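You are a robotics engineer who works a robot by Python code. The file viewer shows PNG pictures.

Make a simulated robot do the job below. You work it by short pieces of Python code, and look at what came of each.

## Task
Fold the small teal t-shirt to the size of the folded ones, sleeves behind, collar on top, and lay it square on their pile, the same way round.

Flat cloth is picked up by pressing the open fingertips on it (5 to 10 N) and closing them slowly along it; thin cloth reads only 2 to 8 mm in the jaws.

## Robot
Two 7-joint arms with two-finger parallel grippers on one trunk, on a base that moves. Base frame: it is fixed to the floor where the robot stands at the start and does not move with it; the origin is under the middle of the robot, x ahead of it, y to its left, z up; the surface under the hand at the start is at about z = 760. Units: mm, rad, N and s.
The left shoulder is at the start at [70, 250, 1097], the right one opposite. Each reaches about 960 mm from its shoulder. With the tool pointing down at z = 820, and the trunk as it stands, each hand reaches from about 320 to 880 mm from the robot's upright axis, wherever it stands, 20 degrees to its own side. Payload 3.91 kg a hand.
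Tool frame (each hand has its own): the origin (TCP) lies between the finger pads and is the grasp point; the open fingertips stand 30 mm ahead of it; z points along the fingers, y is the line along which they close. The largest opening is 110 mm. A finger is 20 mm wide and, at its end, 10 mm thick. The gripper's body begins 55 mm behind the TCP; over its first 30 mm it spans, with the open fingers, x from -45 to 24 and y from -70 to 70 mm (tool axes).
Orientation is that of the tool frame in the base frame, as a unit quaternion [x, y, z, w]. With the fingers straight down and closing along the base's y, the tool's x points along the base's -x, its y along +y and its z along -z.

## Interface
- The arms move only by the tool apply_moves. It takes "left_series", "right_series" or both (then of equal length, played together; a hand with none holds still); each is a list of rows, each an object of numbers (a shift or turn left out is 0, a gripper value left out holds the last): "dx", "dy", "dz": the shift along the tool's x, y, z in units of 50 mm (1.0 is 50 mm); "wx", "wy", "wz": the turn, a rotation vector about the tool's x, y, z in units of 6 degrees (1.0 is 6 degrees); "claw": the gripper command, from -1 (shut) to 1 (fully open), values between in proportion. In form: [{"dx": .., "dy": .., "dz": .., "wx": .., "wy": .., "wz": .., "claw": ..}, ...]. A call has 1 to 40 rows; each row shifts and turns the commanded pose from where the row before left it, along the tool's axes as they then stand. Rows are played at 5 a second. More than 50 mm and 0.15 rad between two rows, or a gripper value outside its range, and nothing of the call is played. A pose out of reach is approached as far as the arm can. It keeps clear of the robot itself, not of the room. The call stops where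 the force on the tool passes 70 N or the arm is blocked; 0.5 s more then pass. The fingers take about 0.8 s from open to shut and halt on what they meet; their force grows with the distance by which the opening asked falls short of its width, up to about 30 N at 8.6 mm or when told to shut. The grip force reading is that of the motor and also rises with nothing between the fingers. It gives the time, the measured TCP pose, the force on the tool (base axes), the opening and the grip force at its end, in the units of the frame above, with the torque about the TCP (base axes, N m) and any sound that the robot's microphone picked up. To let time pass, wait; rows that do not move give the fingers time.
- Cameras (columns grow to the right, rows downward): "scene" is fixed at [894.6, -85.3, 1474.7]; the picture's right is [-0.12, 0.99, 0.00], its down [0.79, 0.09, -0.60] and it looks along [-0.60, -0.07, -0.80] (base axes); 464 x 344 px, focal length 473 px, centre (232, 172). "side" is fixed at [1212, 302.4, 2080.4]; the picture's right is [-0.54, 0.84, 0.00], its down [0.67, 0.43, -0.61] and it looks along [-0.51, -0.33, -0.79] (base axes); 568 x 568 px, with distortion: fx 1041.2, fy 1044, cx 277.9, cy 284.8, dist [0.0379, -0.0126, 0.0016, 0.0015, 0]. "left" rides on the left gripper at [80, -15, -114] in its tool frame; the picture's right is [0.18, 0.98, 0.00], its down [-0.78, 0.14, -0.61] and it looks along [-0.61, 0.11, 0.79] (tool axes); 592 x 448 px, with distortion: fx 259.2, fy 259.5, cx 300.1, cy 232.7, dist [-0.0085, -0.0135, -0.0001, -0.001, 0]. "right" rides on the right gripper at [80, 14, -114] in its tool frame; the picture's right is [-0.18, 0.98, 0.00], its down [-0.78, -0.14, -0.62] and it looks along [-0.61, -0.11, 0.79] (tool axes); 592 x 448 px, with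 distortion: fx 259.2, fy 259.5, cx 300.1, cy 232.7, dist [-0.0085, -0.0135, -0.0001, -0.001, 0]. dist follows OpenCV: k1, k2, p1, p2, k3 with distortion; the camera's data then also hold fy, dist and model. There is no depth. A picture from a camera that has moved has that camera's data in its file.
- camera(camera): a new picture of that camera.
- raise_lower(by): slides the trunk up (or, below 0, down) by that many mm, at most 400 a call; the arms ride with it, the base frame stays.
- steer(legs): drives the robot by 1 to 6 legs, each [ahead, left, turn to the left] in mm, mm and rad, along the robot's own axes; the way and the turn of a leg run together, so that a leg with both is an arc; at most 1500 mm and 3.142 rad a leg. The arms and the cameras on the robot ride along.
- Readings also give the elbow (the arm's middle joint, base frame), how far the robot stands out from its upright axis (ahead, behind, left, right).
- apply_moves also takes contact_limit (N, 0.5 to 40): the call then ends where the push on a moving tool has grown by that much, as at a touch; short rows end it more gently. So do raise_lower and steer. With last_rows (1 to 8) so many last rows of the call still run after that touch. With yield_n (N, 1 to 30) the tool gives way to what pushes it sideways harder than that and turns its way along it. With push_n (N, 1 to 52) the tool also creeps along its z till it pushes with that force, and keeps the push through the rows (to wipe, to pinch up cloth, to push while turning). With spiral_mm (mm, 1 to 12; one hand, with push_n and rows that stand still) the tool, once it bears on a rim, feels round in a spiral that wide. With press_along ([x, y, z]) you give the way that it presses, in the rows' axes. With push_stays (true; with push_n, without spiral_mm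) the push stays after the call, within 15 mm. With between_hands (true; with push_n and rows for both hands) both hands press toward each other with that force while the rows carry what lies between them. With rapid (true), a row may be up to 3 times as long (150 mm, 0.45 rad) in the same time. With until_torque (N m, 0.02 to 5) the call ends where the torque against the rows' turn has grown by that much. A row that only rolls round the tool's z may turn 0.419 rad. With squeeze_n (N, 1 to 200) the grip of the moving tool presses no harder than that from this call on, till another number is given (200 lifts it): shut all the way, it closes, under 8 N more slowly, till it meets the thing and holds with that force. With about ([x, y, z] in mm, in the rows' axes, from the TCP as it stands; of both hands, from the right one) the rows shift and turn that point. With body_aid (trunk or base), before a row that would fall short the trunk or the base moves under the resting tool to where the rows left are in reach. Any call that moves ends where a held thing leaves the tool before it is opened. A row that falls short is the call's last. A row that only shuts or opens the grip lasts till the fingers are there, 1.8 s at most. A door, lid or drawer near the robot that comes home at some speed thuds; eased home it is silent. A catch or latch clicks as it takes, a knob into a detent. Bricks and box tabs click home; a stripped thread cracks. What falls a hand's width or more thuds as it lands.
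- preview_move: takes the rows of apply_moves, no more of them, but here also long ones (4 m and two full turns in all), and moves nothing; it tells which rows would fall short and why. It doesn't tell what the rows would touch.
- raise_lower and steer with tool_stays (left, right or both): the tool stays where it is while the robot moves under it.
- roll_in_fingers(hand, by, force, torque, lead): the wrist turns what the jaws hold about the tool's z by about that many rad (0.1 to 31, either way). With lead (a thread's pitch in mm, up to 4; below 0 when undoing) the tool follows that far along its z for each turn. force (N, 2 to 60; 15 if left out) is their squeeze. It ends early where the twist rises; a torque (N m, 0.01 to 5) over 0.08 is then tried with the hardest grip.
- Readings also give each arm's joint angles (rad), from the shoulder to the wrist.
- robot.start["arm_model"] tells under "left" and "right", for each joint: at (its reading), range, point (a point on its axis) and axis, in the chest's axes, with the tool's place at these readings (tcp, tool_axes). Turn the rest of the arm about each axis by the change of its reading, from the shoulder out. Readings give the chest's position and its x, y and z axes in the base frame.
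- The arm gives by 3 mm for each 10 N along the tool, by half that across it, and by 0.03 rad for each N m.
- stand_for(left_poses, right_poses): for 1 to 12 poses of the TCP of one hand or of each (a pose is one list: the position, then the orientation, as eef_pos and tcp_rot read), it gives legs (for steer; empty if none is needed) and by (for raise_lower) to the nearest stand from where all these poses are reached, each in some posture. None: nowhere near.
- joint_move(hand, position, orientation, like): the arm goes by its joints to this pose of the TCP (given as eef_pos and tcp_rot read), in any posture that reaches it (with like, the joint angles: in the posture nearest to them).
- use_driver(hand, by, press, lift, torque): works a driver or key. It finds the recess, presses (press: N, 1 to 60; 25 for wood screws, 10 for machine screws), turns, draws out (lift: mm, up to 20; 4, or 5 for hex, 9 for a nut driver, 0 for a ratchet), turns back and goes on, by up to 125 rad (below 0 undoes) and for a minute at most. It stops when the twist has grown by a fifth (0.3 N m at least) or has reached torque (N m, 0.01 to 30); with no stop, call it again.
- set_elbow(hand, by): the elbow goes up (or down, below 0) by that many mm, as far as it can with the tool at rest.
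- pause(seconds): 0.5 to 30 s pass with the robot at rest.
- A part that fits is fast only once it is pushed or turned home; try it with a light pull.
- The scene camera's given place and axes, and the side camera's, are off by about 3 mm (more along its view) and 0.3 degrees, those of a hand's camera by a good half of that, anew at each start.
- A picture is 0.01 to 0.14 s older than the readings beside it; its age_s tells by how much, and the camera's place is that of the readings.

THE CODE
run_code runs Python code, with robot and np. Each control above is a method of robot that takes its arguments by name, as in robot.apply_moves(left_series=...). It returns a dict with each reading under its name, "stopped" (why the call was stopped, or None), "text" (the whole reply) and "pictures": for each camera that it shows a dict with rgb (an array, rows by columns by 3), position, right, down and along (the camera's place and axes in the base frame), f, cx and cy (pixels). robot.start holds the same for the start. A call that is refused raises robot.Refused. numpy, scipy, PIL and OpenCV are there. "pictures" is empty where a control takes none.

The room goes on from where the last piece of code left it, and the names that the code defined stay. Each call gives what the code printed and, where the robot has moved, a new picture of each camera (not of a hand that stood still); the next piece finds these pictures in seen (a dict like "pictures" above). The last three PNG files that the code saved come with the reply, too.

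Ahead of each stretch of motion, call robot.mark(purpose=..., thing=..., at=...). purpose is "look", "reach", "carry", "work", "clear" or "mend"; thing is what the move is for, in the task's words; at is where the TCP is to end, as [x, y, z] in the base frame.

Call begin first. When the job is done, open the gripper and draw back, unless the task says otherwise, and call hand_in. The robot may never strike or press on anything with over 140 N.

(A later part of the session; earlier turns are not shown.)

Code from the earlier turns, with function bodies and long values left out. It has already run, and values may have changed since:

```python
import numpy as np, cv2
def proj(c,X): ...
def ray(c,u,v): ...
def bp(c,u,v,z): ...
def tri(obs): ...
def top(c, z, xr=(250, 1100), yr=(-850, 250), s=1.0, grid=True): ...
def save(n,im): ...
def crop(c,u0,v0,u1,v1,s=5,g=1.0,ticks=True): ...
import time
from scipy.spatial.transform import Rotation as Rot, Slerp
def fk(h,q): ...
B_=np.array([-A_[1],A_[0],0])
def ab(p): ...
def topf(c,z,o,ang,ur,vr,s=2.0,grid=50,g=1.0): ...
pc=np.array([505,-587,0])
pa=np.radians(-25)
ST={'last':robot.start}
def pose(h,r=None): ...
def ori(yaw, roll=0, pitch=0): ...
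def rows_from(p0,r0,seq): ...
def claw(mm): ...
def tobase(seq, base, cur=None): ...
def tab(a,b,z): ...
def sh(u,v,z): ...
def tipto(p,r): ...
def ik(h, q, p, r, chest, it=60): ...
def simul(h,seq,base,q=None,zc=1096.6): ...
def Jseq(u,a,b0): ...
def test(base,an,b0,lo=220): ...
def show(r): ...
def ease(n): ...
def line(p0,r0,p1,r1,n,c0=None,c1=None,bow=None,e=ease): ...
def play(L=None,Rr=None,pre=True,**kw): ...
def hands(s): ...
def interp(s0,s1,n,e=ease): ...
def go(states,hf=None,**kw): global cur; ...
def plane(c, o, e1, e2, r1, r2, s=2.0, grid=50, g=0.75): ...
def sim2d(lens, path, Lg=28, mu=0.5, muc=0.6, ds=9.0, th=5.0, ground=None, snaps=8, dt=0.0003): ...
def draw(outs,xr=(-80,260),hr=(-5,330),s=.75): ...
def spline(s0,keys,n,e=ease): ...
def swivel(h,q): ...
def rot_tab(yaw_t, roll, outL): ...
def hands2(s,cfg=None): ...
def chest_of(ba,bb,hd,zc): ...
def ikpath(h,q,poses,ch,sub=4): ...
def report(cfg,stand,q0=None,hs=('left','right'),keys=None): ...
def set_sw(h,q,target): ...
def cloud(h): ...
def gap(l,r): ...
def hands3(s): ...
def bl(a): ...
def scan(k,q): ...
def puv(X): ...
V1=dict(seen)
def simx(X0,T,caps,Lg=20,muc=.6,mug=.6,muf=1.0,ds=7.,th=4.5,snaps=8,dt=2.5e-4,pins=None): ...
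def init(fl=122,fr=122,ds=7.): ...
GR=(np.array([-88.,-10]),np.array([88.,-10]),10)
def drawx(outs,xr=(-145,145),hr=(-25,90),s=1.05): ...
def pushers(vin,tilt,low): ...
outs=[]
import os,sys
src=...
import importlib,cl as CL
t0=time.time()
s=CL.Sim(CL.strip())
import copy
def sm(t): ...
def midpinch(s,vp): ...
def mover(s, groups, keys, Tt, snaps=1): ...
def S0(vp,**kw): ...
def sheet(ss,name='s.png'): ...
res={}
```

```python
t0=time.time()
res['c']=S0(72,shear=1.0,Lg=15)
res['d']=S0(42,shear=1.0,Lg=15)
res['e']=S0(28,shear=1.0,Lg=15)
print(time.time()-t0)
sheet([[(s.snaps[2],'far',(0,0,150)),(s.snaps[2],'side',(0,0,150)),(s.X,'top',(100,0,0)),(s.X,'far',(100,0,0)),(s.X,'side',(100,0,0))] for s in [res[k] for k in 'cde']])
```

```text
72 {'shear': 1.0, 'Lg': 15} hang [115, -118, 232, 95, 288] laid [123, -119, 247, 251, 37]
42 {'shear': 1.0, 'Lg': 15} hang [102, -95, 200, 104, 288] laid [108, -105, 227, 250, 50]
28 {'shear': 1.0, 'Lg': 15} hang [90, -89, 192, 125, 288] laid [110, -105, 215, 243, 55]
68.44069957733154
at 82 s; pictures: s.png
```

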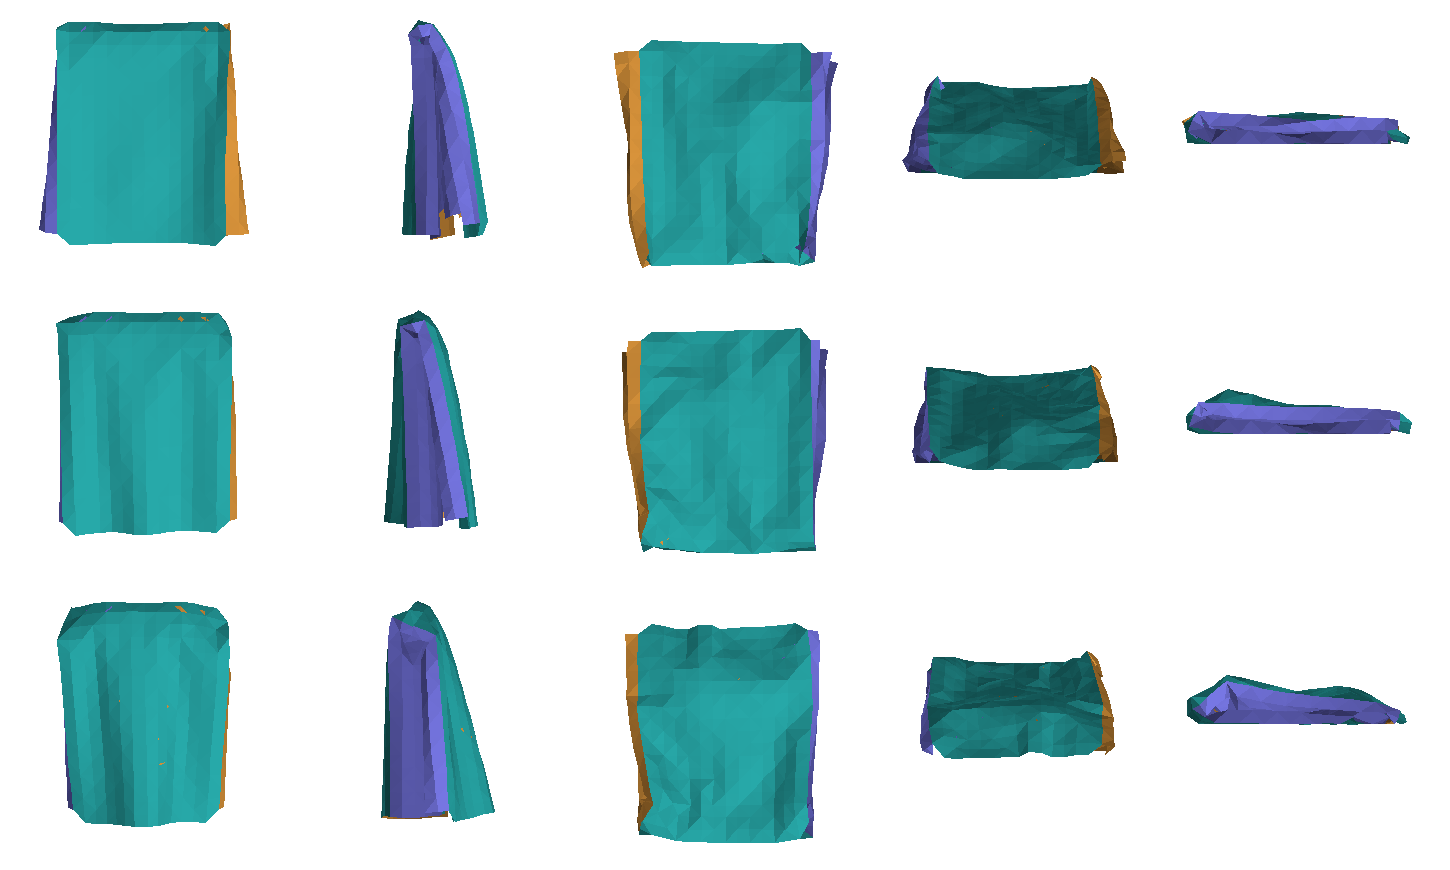

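```python
b0=copy.deepcopy(res['c']);b0.pile=(np.array([-15,-90,-55.]),np.array([214,90,-8.]));b0.snaps=[];b0.run(.6);print(CL.width(b0.X),b0.X[:,0].min(),b0.X[:,0].max(),np.percentile(abs(b0.V),99))
U_,M_=CL.UV.T
def box(s,c,h,mask=None):
    k=(abs(s.X-c)<=h).all(1)
    if mask is not None: k&=mask
    return np.nonzero(k)[0]
def arc(R_,angs,dy=0,rot=True):
    return [(-R_*(1-np.cos(np.radians(a))),dy,R_*np.sin(np.radians(a)),0,-a if rot else 0,0) for a in angs]
out={}
def fin(name,s,mid):
    s.run(.7);print(name,'mid',CL.width(mid),'end',CL.width(s.X));out[name]=(mid,s.X.copy())
def F2(ang,vg=56):
    s=copy.deepcopy(b0);idx=np.nonzero((U_>=460)&(abs(abs(M_)-vg)<=8))[0];o=s.X[idx].mean(0)
    k=arc(215,[ang/3,2*ang/3,ang,ang,ang,2*ang/3,ang/3,2]);mover(s,[(idx,o)],[k],4.0,snaps=8);fin(f'neck{ang}_{vg}',s,s.snaps[-4])
F2(45);F2(85)
def F1(vg):
    s=copy.deepcopy(b0);idx=np.nonzero(((U_>=447)&(U_<=477)|(U_<=29))&(abs(abs(s.X[:,1])-vg)<=10)&(s.X[:,0]>175))[0];o=s.X[idx].mean(0)
    k=[(-40,0,110,0,-35,0),(-140,0,200,0,-70,0),(-230,0,270,0,-90,0),(-260,0,270,0,-90,0),(-260,0,225,0,-90,0),(-160,0,200,0,-70,0),(-75,0,130,0,-40,0),(0,0,5,0,0,0)]
    mover(s,[(idx,o)],[k],4.8,snaps=8);fin(f'hang{vg}',s,s.snaps[-5])
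F1(42)
def showout(keys): sheet([[(out[k][0],'far',(100,0,100)),(out[k][0],'side',(100,0,100)),(out[k][1],'top',(100,0,0)),(out[k][1],'far',(100,0,0)),(out[k][1],'side',(100,0,0))] for k in keys])
showout(list(out))
```

```text
[124, -123, 248, 251, 35] -35.13413787793793 215.8243870039903 47.748569183128126
neck45_56 mid [83, -83, 231, 244, 165] end [125, -124, 249, 252, 33]
neck85_56 mid [74, -79, 261, 254, 235] end [84, -134, 276, 249, 47]
hang42 mid [104, -102, 219, 100, 299] end [104, -111, 234, 247, 44]
at 82 s; pictures: s.png
```

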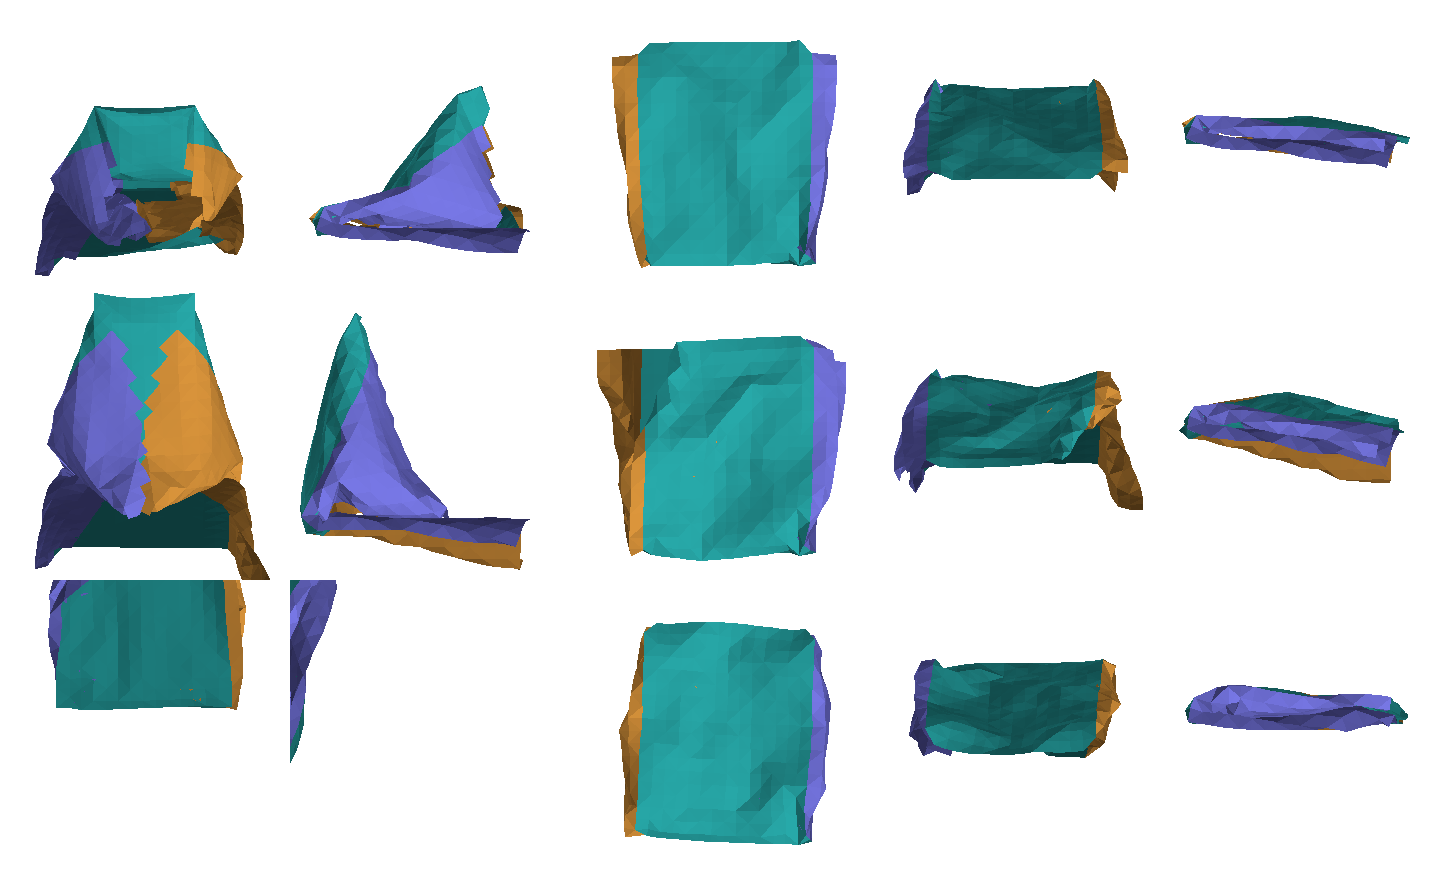

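```python
def F4(vg,depth=30):
    s=copy.deepcopy(b0);x0=s.X[:,0].min();idx=np.nonzero((s.X[:,0]<x0+depth+6)&(abs(abs(s.X[:,1])-vg)<=11))[0];o=np.array([0,0,15.])
    k=[(50,0,90,0,20,0),(150,0,190,0,40,0),(260,0,250,0,55,0),(270,0,250,0,55,0),(270,0,200,0,55,0),(165,0,165,0,55,0),(80,0,85,0,40,0),(0,0,8,0,35,0)]
    mover(s,[(idx,o)],[k],4.8,snaps=8);fin(f'refold{vg}',s,s.snaps[-5]-[200,0,0])
def noses(s):
    gs=[]
    for sg in (1,-1):
        k=(U_>=420)&(U_<=450)&(sg*M_>0);ym=(sg*s.X[k,1]).max();idx=np.nonzero(k&(sg*s.X[:,1]>ym-20))[0];gs.append((idx,s.X[idx].mean(0)))
    return gs
def F3(name,keys,Tt):
    s=copy.deepcopy(b0);gs=noses(s);k=np.array(keys,float);mover(s,gs,[k*[1,-1,1,1,1,1],k*[1,1,1,-1,1,1]],Tt,snaps=len(k));fin(name,s,s.snaps[-len(k)//2-1])
F4(35)
F3('nose_low',[(0,20,15,0,0,0),(0,50,15,0,0,0),(0,50,5,0,0,0)],1.5)
F3('nose_hi',[(-10,0,60,0,-15,0),(-45,20,125,0,-35,0),(-45,75,125,0,-35,0),(-15,75,70,0,-20,0),(0,55,25,0,0,0),(0,45,8,0,0,0)],3.2)
showout(['refold35','nose_low','nose_hi'])
```

```text
refold35 mid [98, -98, 202, 120, 294] end [131, -127, 258, 256, 32]
nose_low mid [106, -103, 234, 252, 44] end [121, -113, 242, 253, 36]
nose_hi mid [59, -58, 237, 240, 155] end [119, -96, 240, 243, 51]
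at 82 s; pictures: s.png
```

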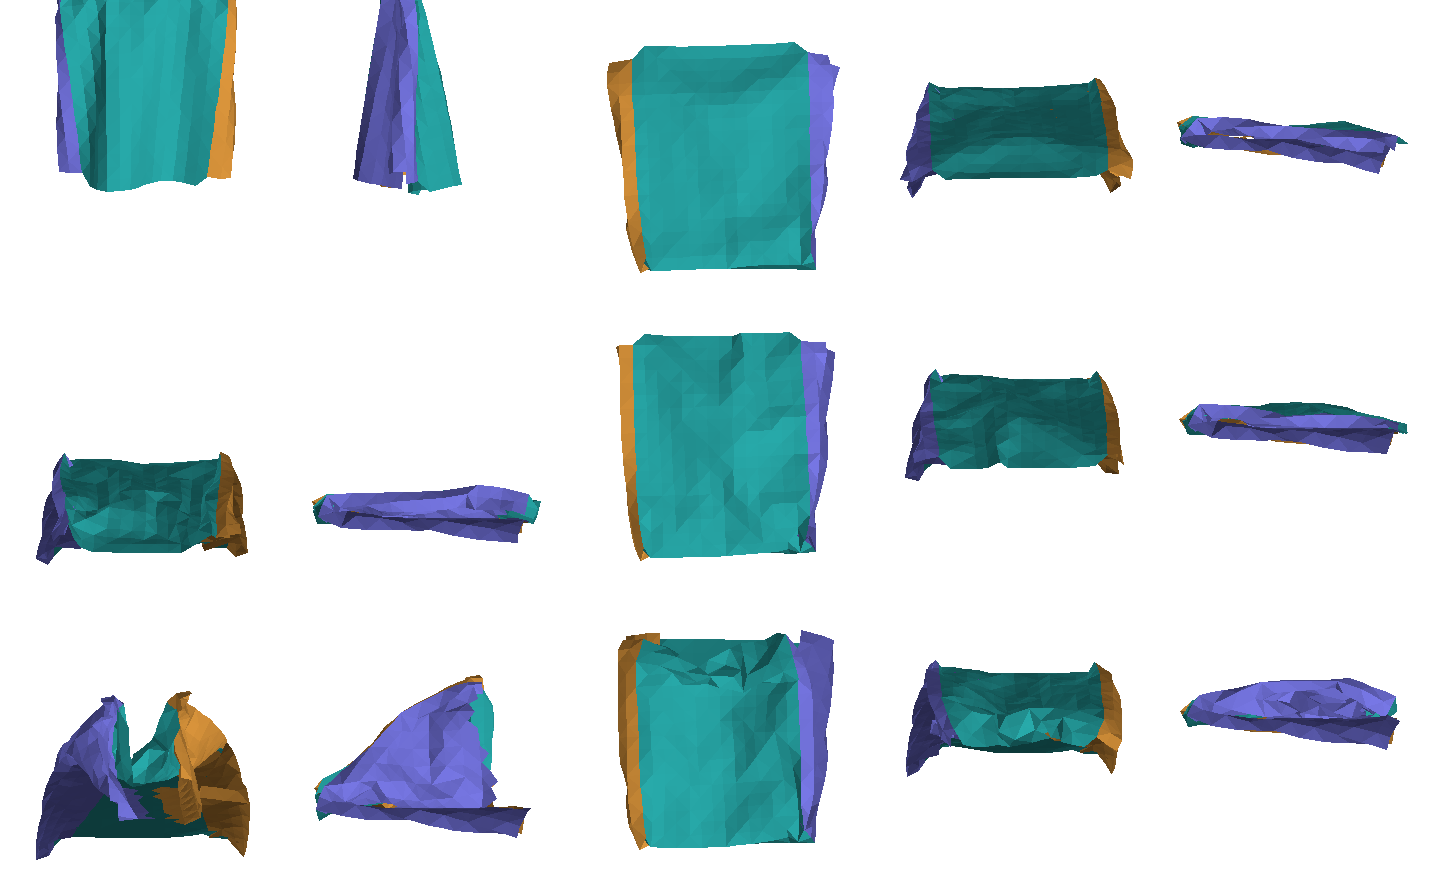

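```python
src2=open('cl.py').read().replace("            V+=F*dt;X+=V*dt\n","""            for lo,hi,vel in (s.boxes(k/steps) if getattr(s,'boxes',None) else []):
                q=X-np.clip(X,lo,hi);dl=np.sqrt(dot(q,q))+1e-9;j=np.nonzero(dl<8)[0]
                if len(j):
                    bn=q[j]/dl[j,None];vr=V[j]-vel;vn=dot(vr,bn);fb=(4e5*(8-dl[j])-300*vn).clip(0);vt=vr-bn*vn[:,None];fq=-1200*vt;m=np.sqrt(dot(fq,fq))+1e-9
                    F[j]+=bn*fb[:,None]+fq*np.minimum(1,.9*fb/m)[:,None]
            V+=F*dt;X+=V*dt
""")
open('cl2.py','w').write(src2);import cl2;importlib.reload(cl2)
def as2(s):
    n=cl2.Sim(s.X);n.__dict__.update(copy.deepcopy(s.__dict__));return n
def wc(X): k=U_>300;return (round(float(X[k,1].max())),round(float(X[k,1].min())),round(float(X[:,2].max())))
def F5(name,keys,Tt,xc=160,hw=14):
    s=as2(b0);k=np.array(keys,float);tt=np.linspace(0,1,len(k))
    def at(t): return np.array([np.interp(t,tt,k[:,j]) for j in (0,1)])
    def boxes(t):
        y,z=at(t);v=(at(t+1e-3)-at(t))/(1e-3*Tt)
        return [(np.array([xc-hw,y+6,z+6]),np.array([xc+hw,y+14,z+120]),np.array([0,v[0],v[1]])),(np.array([xc-hw,-y-14,z+6]),np.array([xc+hw,-y-6,z+120]),np.array([0,-v[0],v[1]]))]
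    s.boxes=boxes;s.run(Tt,snaps=len(k)-1);s.boxes=None;mid=s.snaps[-3];s.run(.6);out[name]=(mid,s.X.copy());print(name,wc(mid),wc(s.X))
print(wc(b0.X))
F5('p95',[(140,-8),(115,-8),(97,-8),(97,-8),(125,20)],2.)
F5('p70',[(140,-8),(102,-4),(70,6),(70,6),(90,70)],2.2)
F5('p50',[(140,-8),(102,-4),(76,6),(50,8),(50,8),(70,80)],2.6)
showout(['p95','p70','p50'])
```

```text
(124, -123, 35)
p95 (108, -116, 35) (124, -125, 34)
p70 (92, -100, 49) (123, -122, 33)
p50 (87, -97, 56) (124, -102, 46)
at 82 s; pictures: s.png
```

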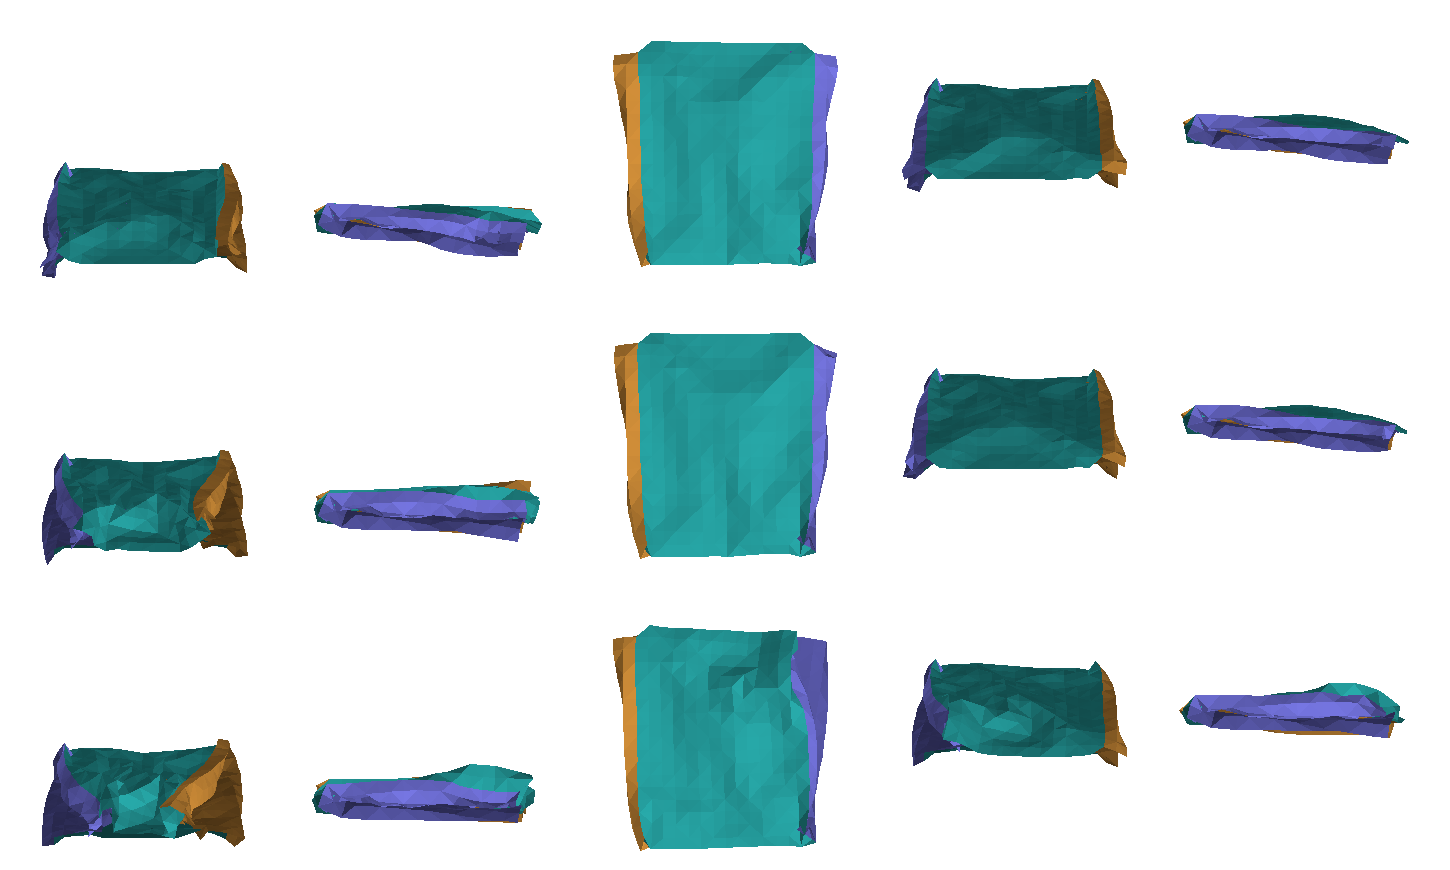

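```python
def gather(name,v0,v1,xc,toponly=False,post=None):
    s=as2(b0);gs=[]
    for sg in (1,-1):
        k=(abs(s.X[:,0]-xc)<=15)&(abs(s.X[:,1]-sg*v0)<=9)&(U_>260)
        if toponly: k&=abs(M_)<98
        idx=np.nonzero(k)[0];gs.append((idx,s.X[idx].mean(0)))
    d=v0-v1;mover(s,gs,[[(0,-d,0,0,0,0),(0,-d,0,0,0,0)],[(0,d,0,0,0,0),(0,d,0,0,0,0)]],1.4);mid=s.X.copy();s.run(1.0)
    out[name]=(mid,s.X.copy());print(name,wc(mid),wc(s.X));return s
g1=gather('g55_10',56,10,150);g2=gather('g42_14',42,14,150);g3=gather('g70_35',70,35,150)
showout(['g55_10','g42_14','g70_35'])
```

```text
g55_10 (90, -87, 52) (110, -99, 43)
g42_14 (95, -93, 49) (113, -102, 43)
g70_35 (92, -90, 54) (120, -100, 38)
at 82 s; pictures: s.png
```

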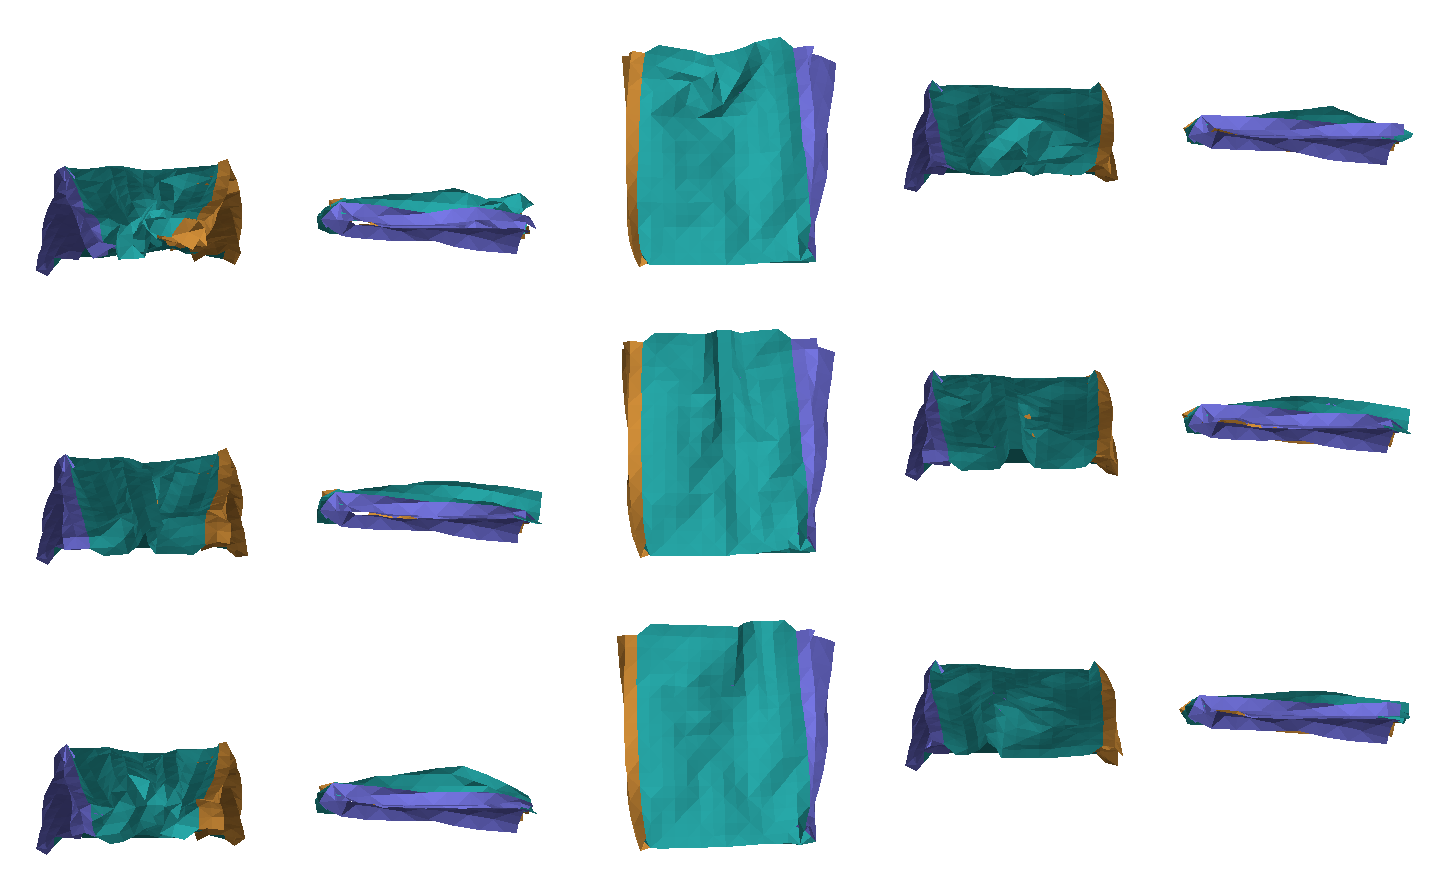

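```python
def fingers(s,keys,Tt,xc):
    k=np.array(keys,float);tt=np.linspace(0,1,len(k))
    def at(t): return np.array([np.interp(t,tt,k[:,j]) for j in (0,1)])
    def boxes(t):
        w,z=at(t);y=w/2;v=(at(t+1e-3)-at(t))/(1e-3*Tt)
        return [(np.array([xc-10,y+2,z+6]),np.array([xc+10,y+10,z+120]),np.array([0,v[0]/2,v[1]])),(np.array([xc-10,-y-10,z+6]),np.array([xc+10,-y-2,z+120]),np.array([0,-v[0]/2,v[1]]))]
    s.boxes=boxes;s.run(Tt);s.boxes=None
def hemw(X): k=U_<60;return round(float(np.ptp(X[k,1])))
for mug,zp in [(.4,6),(.7,6)]:
    s=as2(b0);s.mug=mug
    fingers(s,[(108,40),(108,zp),(108,zp),(72,zp),(36,zp),(36,zp)],2.2,135);mid=s.X.copy()
    fingers(s,[(36,zp),(40,80)],.6,135);s.run(.8);nm=f'f{mug}';out[nm]=(mid,s.X.copy());print(nm,wc(mid),hemw(mid),wc(s.X),hemw(s.X))
s=copy.deepcopy(g1);fingers(s,[(0,60),(0,24),(55,24),(110,24),(110,70)],2.2,160);mid=s.X.copy();s.run(.6);out['sm']=(mid,s.X.copy());print(wc(s.X))
showout(['f0.4','f0.7','sm'])
```

```text
f0.4 (102, -121, 41) 232 (118, -126, 33) 233
f0.7 (102, -120, 43) 232 (119, -126, 33) 233
(110, -101, 39)
at 82 s; pictures: s.png
```

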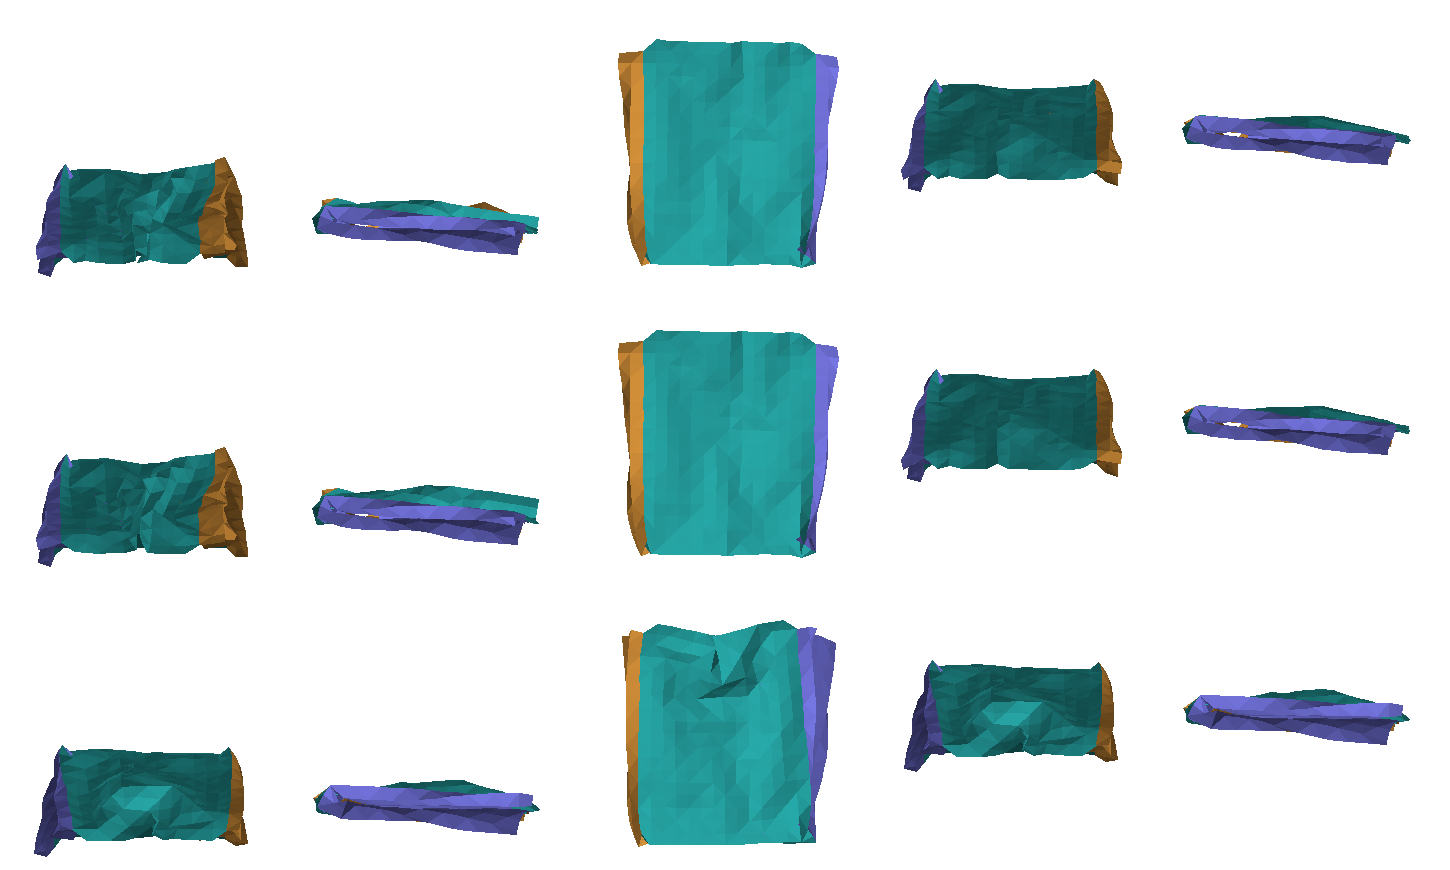

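```python
PU=np.array([np.cos(pa),np.sin(pa),0]);PV=np.array([-np.sin(pa),np.cos(pa),0])
def pil(u,v,z): return pc+PU*u+PV*v+np.array([0,0,z])
rG=ori(-25-180);pH=pil(48,0,960)
pLp=tab(520,130,1090);rLp=Rot.from_rotvec(-B_*np.radians(15))*ori(-25-70)
pl,rl=pose('left');pr,rr=pose('right')
n=20
L=line(pl,rl,pLp,rLp,n,60,60,e=lambda n:np.clip(ease(n)*1.25,0,1));Rr=line(pr,rr,pH,rG,n,60,110,bow=[0,0,10])
r=ST['last'];ch=(np.array(r['chest position']),np.array(r['chest axes']).T)
res_=ikpath('right',r['right_joint angles'],Rr+[(pil(48,0,850),rG)],ch,sub=1);print([(int(ab(x[2][3])[1]),round(float(x[0][4]),2),round(x[1])) for x in res_],res_[-1][0].round(2))
print([gap(l,r_) for l,r_ in zip(L,Rr)][:8],max(ab(x)[0] for p,q,_ in Rr for x in q.apply(cloud('right'))+p))
print(robot.preview_move(left_series=rows_from(pl,rl,L),right_series=rows_from(pr,rr,Rr))['text'])
```

```text
[(-451, -2.59, 0), (-445, -2.62, 0), (-439, -2.65, 0), (-431, -2.68, 0), (-423, -2.72, 0), (-414, -2.75, 0), (-404, -2.78, 0), (-394, -2.8, 0), (-383, -2.83, 0), (-373, -2.85, 0), (-364, -2.86, 0), (-358, -2.86, 0), (-351, -2.86, 0), (-345, -2.86, 0), (-338, -2.86, 0), (-332, -2.86, 0), (-326, -2.86, 0), (-321, -2.86, 0), (-317, -2.86, 0), (-314, -2.86, 0), (-306, -2.86, 0)] [ 0.73  0.1  -0.31  0.95 -2.86  1.64 -0.04]
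[np.float64(64.0), np.float64(69.0), np.float64(80.0), np.float64(93.0), np.float64(109.0), np.float64(128.0), np.float64(152.0), np.float64(183.0)] 860.0
left hand would fall short: row 15 (row 15: joint 4 at its end (1 is at the shoulder); short by 4.0 mm and 0.0 rad; the last pose is in reach with the trunk moved by 50.0 mm; with body_aid the robot looks for a place from which the rows are in reach)
at 82 s; pictures: scene, side
```

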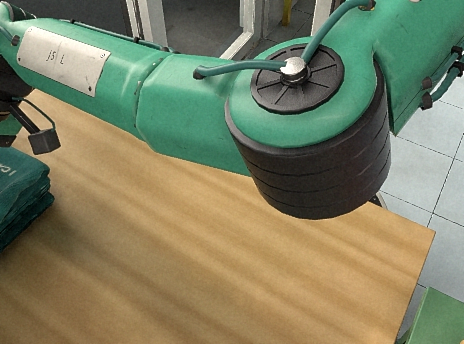

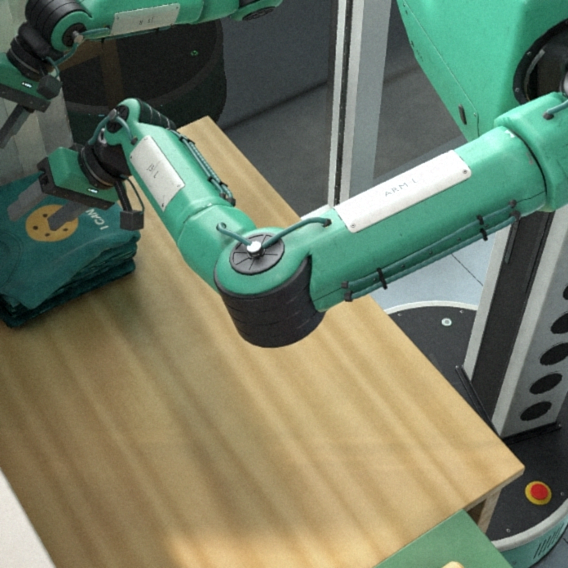

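```python
pLp=tab(630,40,1030);rLp=hands2(dict(a=0,b=0,h=0,yaw=-25,roll=15,D=0))[0][1]
n=18
L=line(pl,rl,pLp,rLp,n,60,60,e=lambda n:np.clip(ease(n)*1.3,0,1));Rr=line(pr,rr,pH,rG,n,60,110,bow=[0,0,10])
print(min(gap(l,r_) for l,r_ in zip(L,Rr)))
robot.mark(purpose='mend',thing='small teal t-shirt, draw in the flared shoulders',at=[float(x) for x in pil(48,0,850)])
r=play(L,Rr)
```

```text
64.0
t 86.4 stopped None base [121.1, 10.4, -0.674] chest [129.6, 7.7, 1315.9]
left [ 593.4 -214.3 1030.4] [ 630.   40. 1030.] z [ 0.077 -0.412 -0.908] F [1.0, -1.0, 1.1] open 60.5 grip 0.0 elbow [ 594.  471. 1272.]
right [ 549.4 -606.8  960.8] [ 746. -337.  961.] z [ 0.005  0.003 -1.   ] F [-0.2, 0.0, -0.2] open 109.7 grip 0.1 elbow [ 380. -404. 1100.]
at 86 s; pictures: scene, right, left, side
```

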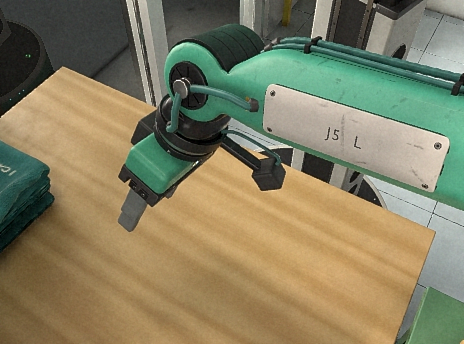

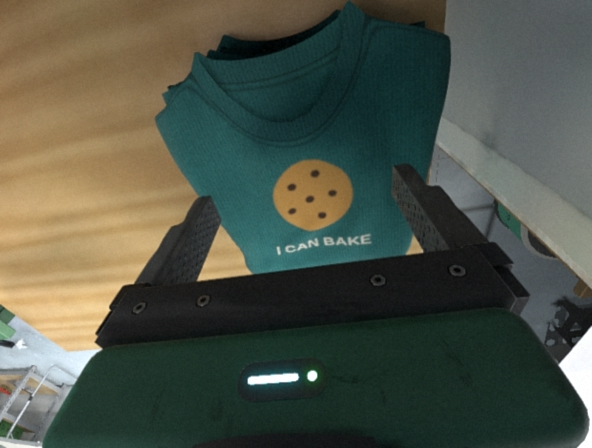

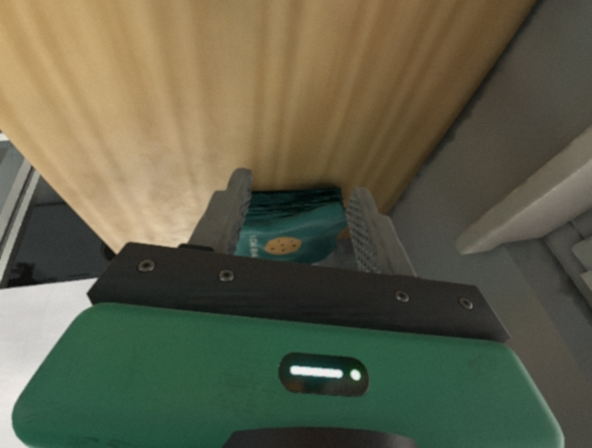

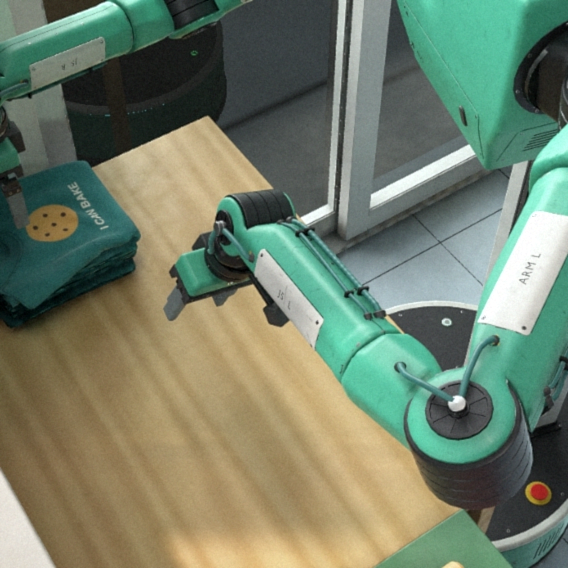

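```python
V2=dict(seen);Rt=seen['right'];Sd=seen['side'];print(puv(Rt['position']))
save('a.png',np.hstack([topf(c,z,pc,pa,(-150,170),(-150,150),2.2,g=.5,grid=25) for c,z in ((Rt,830),(Sd,830))]))
save('b.png',crop(Rt,140,0,470,290,3,.5))
for nm,o in [('chip c',[(Rt,310,199),(Sd,54,225.5)]),('corner L',[(Rt,155.5,117),(Sd,28,309)]),('near R',[(Rt,411,250),(Sd,82,160.5)]),('near L',[(Rt,249,268),(Sd,139,238)])]:
    X,e=tri(o);print(nm,puv(X),e)
X,e=tri([(Rt,351,1),(V1['right'],254,104)]);print('collar tip',puv(X),e)
X,e=tri([(Rt,450,50),(V1['right'],236,185)]);print('corner R',puv(X),e)
```

```text
[ 128.  -14. 1075.]
chip c [-12.   1. 835.] [array([-0. , -0.1]), array([ 0. , -0.1])]
corner L [ 90. 126. 829.] [array([0.8, 1.9]), array([-1. ,  0.6])]
near R [-115. -115.  825.] [array([-0.2, -0.1]), array([ 0. , -0.2])]
near L [-111.   97.  832.] [array([1.7, 2.9]), array([-1.2,  2.6])]
collar tip [140. -47. 837.] [array([-5.5,  0.7]), array([1. , 3.6])]
corner R [  97. -132.  813.] [array([-2.5,  0.3]), array([0.7, 1.3])]
at 86 s; pictures: a.png, b.png
```

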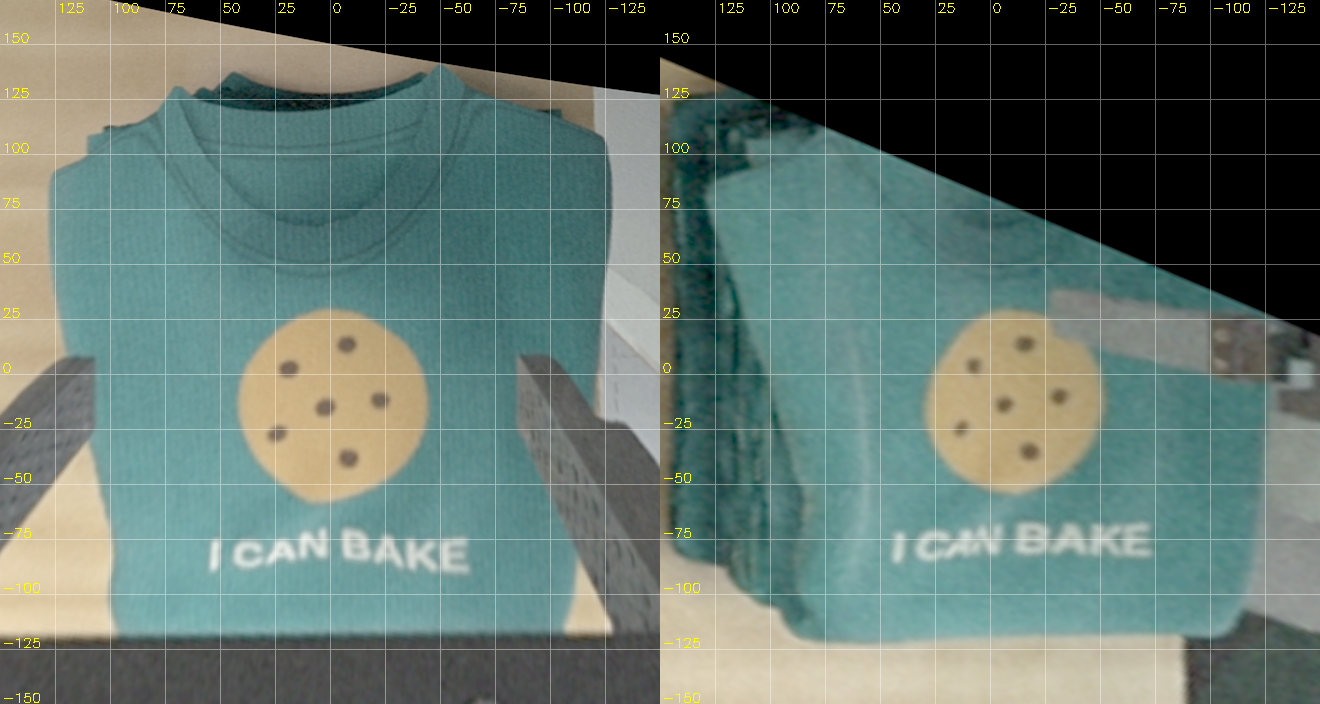

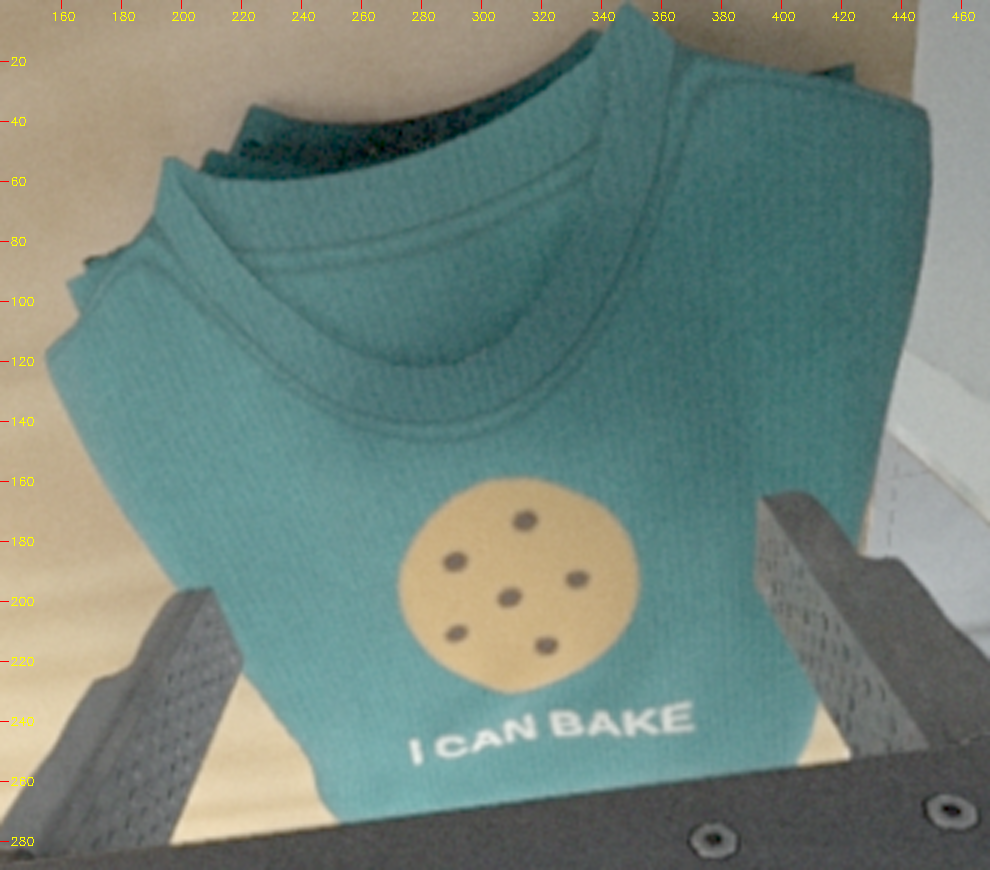

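```python
r=play(None,line(*pose('right'),pil(44,0,856),rG,6))
r=show(robot.apply_moves(right_series=[{'dz':0.0}]*7,push_n=8))
if r['right_wrist_force'][2]>5:
    cl=[{'claw':float(claw(w))} for w in np.linspace(110,50,9)[1:]]+[{'claw':float(claw(50))}]
    r=show(robot.apply_moves(right_series=cl,push_n=8))
```

```text
t 88.0 stopped None base [121.0, 10.4, -0.674] chest [128.3, 9.6, 1316.6]
left [ 592.9 -213.4 1030.1] [ 629.   41. 1030.] z [ 0.077 -0.415 -0.907] F [1.1, -0.7, 1.2] open 60.5 grip 0.1 elbow [ 594.  471. 1272.]
right [ 545.1 -606.1  862.1] [ 742. -338.  862.] z [ 0.005 -0.007 -1.   ] F [-0.8, -0.4, 10.7] open 109.7 grip 0.0 elbow [ 370. -383. 1072.]
t 89.7 stopped None base [121.1, 10.4, -0.674] chest [128.9, 8.5, 1316.0]
left [ 593.3 -214.5 1029.6] [ 630.   40. 1030.] z [ 0.077 -0.412 -0.908] F [1.0, -1.0, 1.1] open 60.5 grip 0.2 elbow [ 594.  471. 1272.]
right [ 544.9 -606.2  862.5] [ 741. -339.  862.] z [ 0.005 -0.007 -1.   ] F [0.1, -0.3, 7.5] open 109.7 grip 0.0 elbow [ 370. -384. 1072.]
t 91.8 stopped None base [121.1, 10.4, -0.674] chest [128.9, 8.3, 1316.1]
left [ 593.1 -214.6 1029.7] [ 629.   40. 1030.] z [ 0.077 -0.412 -0.908] F [0.9, -1.1, 1.1] open 60.5 grip 0.1 elbow [ 594.  471. 1272.]
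right [ 545.  -607.1  861.7] [ 742. -339.  862.] z [-0.003 -0.003 -1.   ] F [-1.0, -1.9, 7.9] open 49.6 grip 1.9 elbow [ 371. -384. 1073.]
at 92 s; pictures: scene, right, side
```

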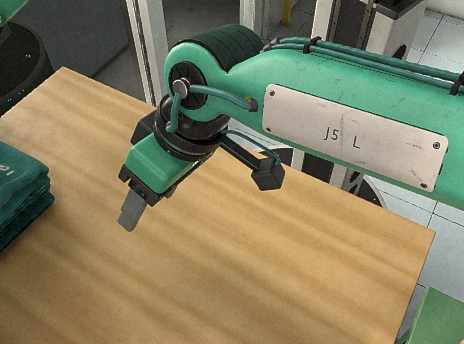

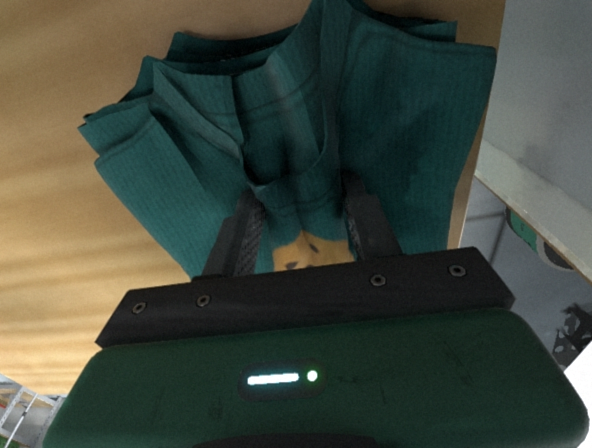

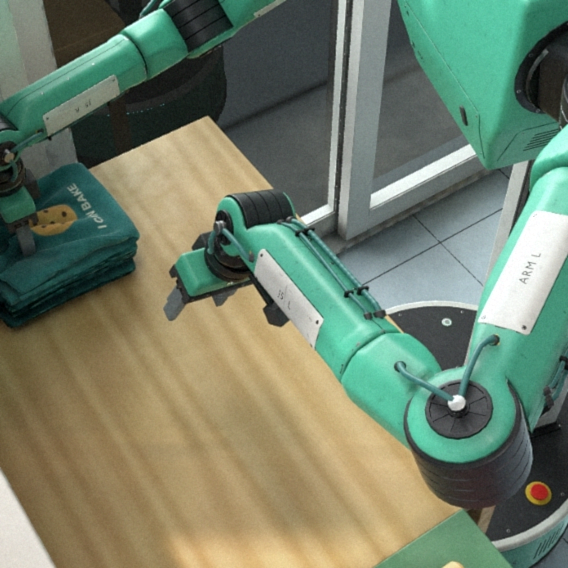

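```python
V3=dict(seen);Rt=seen['right'];Sd=seen['side'];print(puv(Rt['position']))
Lf=robot.camera(camera='left')['pictures']['left']
save('a.png',np.hstack([topf(c,z,pc,pa,(-150,170),(-150,150),2.2,g=.5,grid=25) for c,z in ((Rt,833),(Sd,833))]))
save('b.png',crop(Rt,60,0,520,290,3,.5))
save('c.png',np.hstack([crop(V2['side'],0,150,150,340,5,.55),crop(Sd,0,150,150,340,5,.55)]))
```

```text
[125. -16. 976.]
at 92 s; pictures: a.png, b.png, c.png
```

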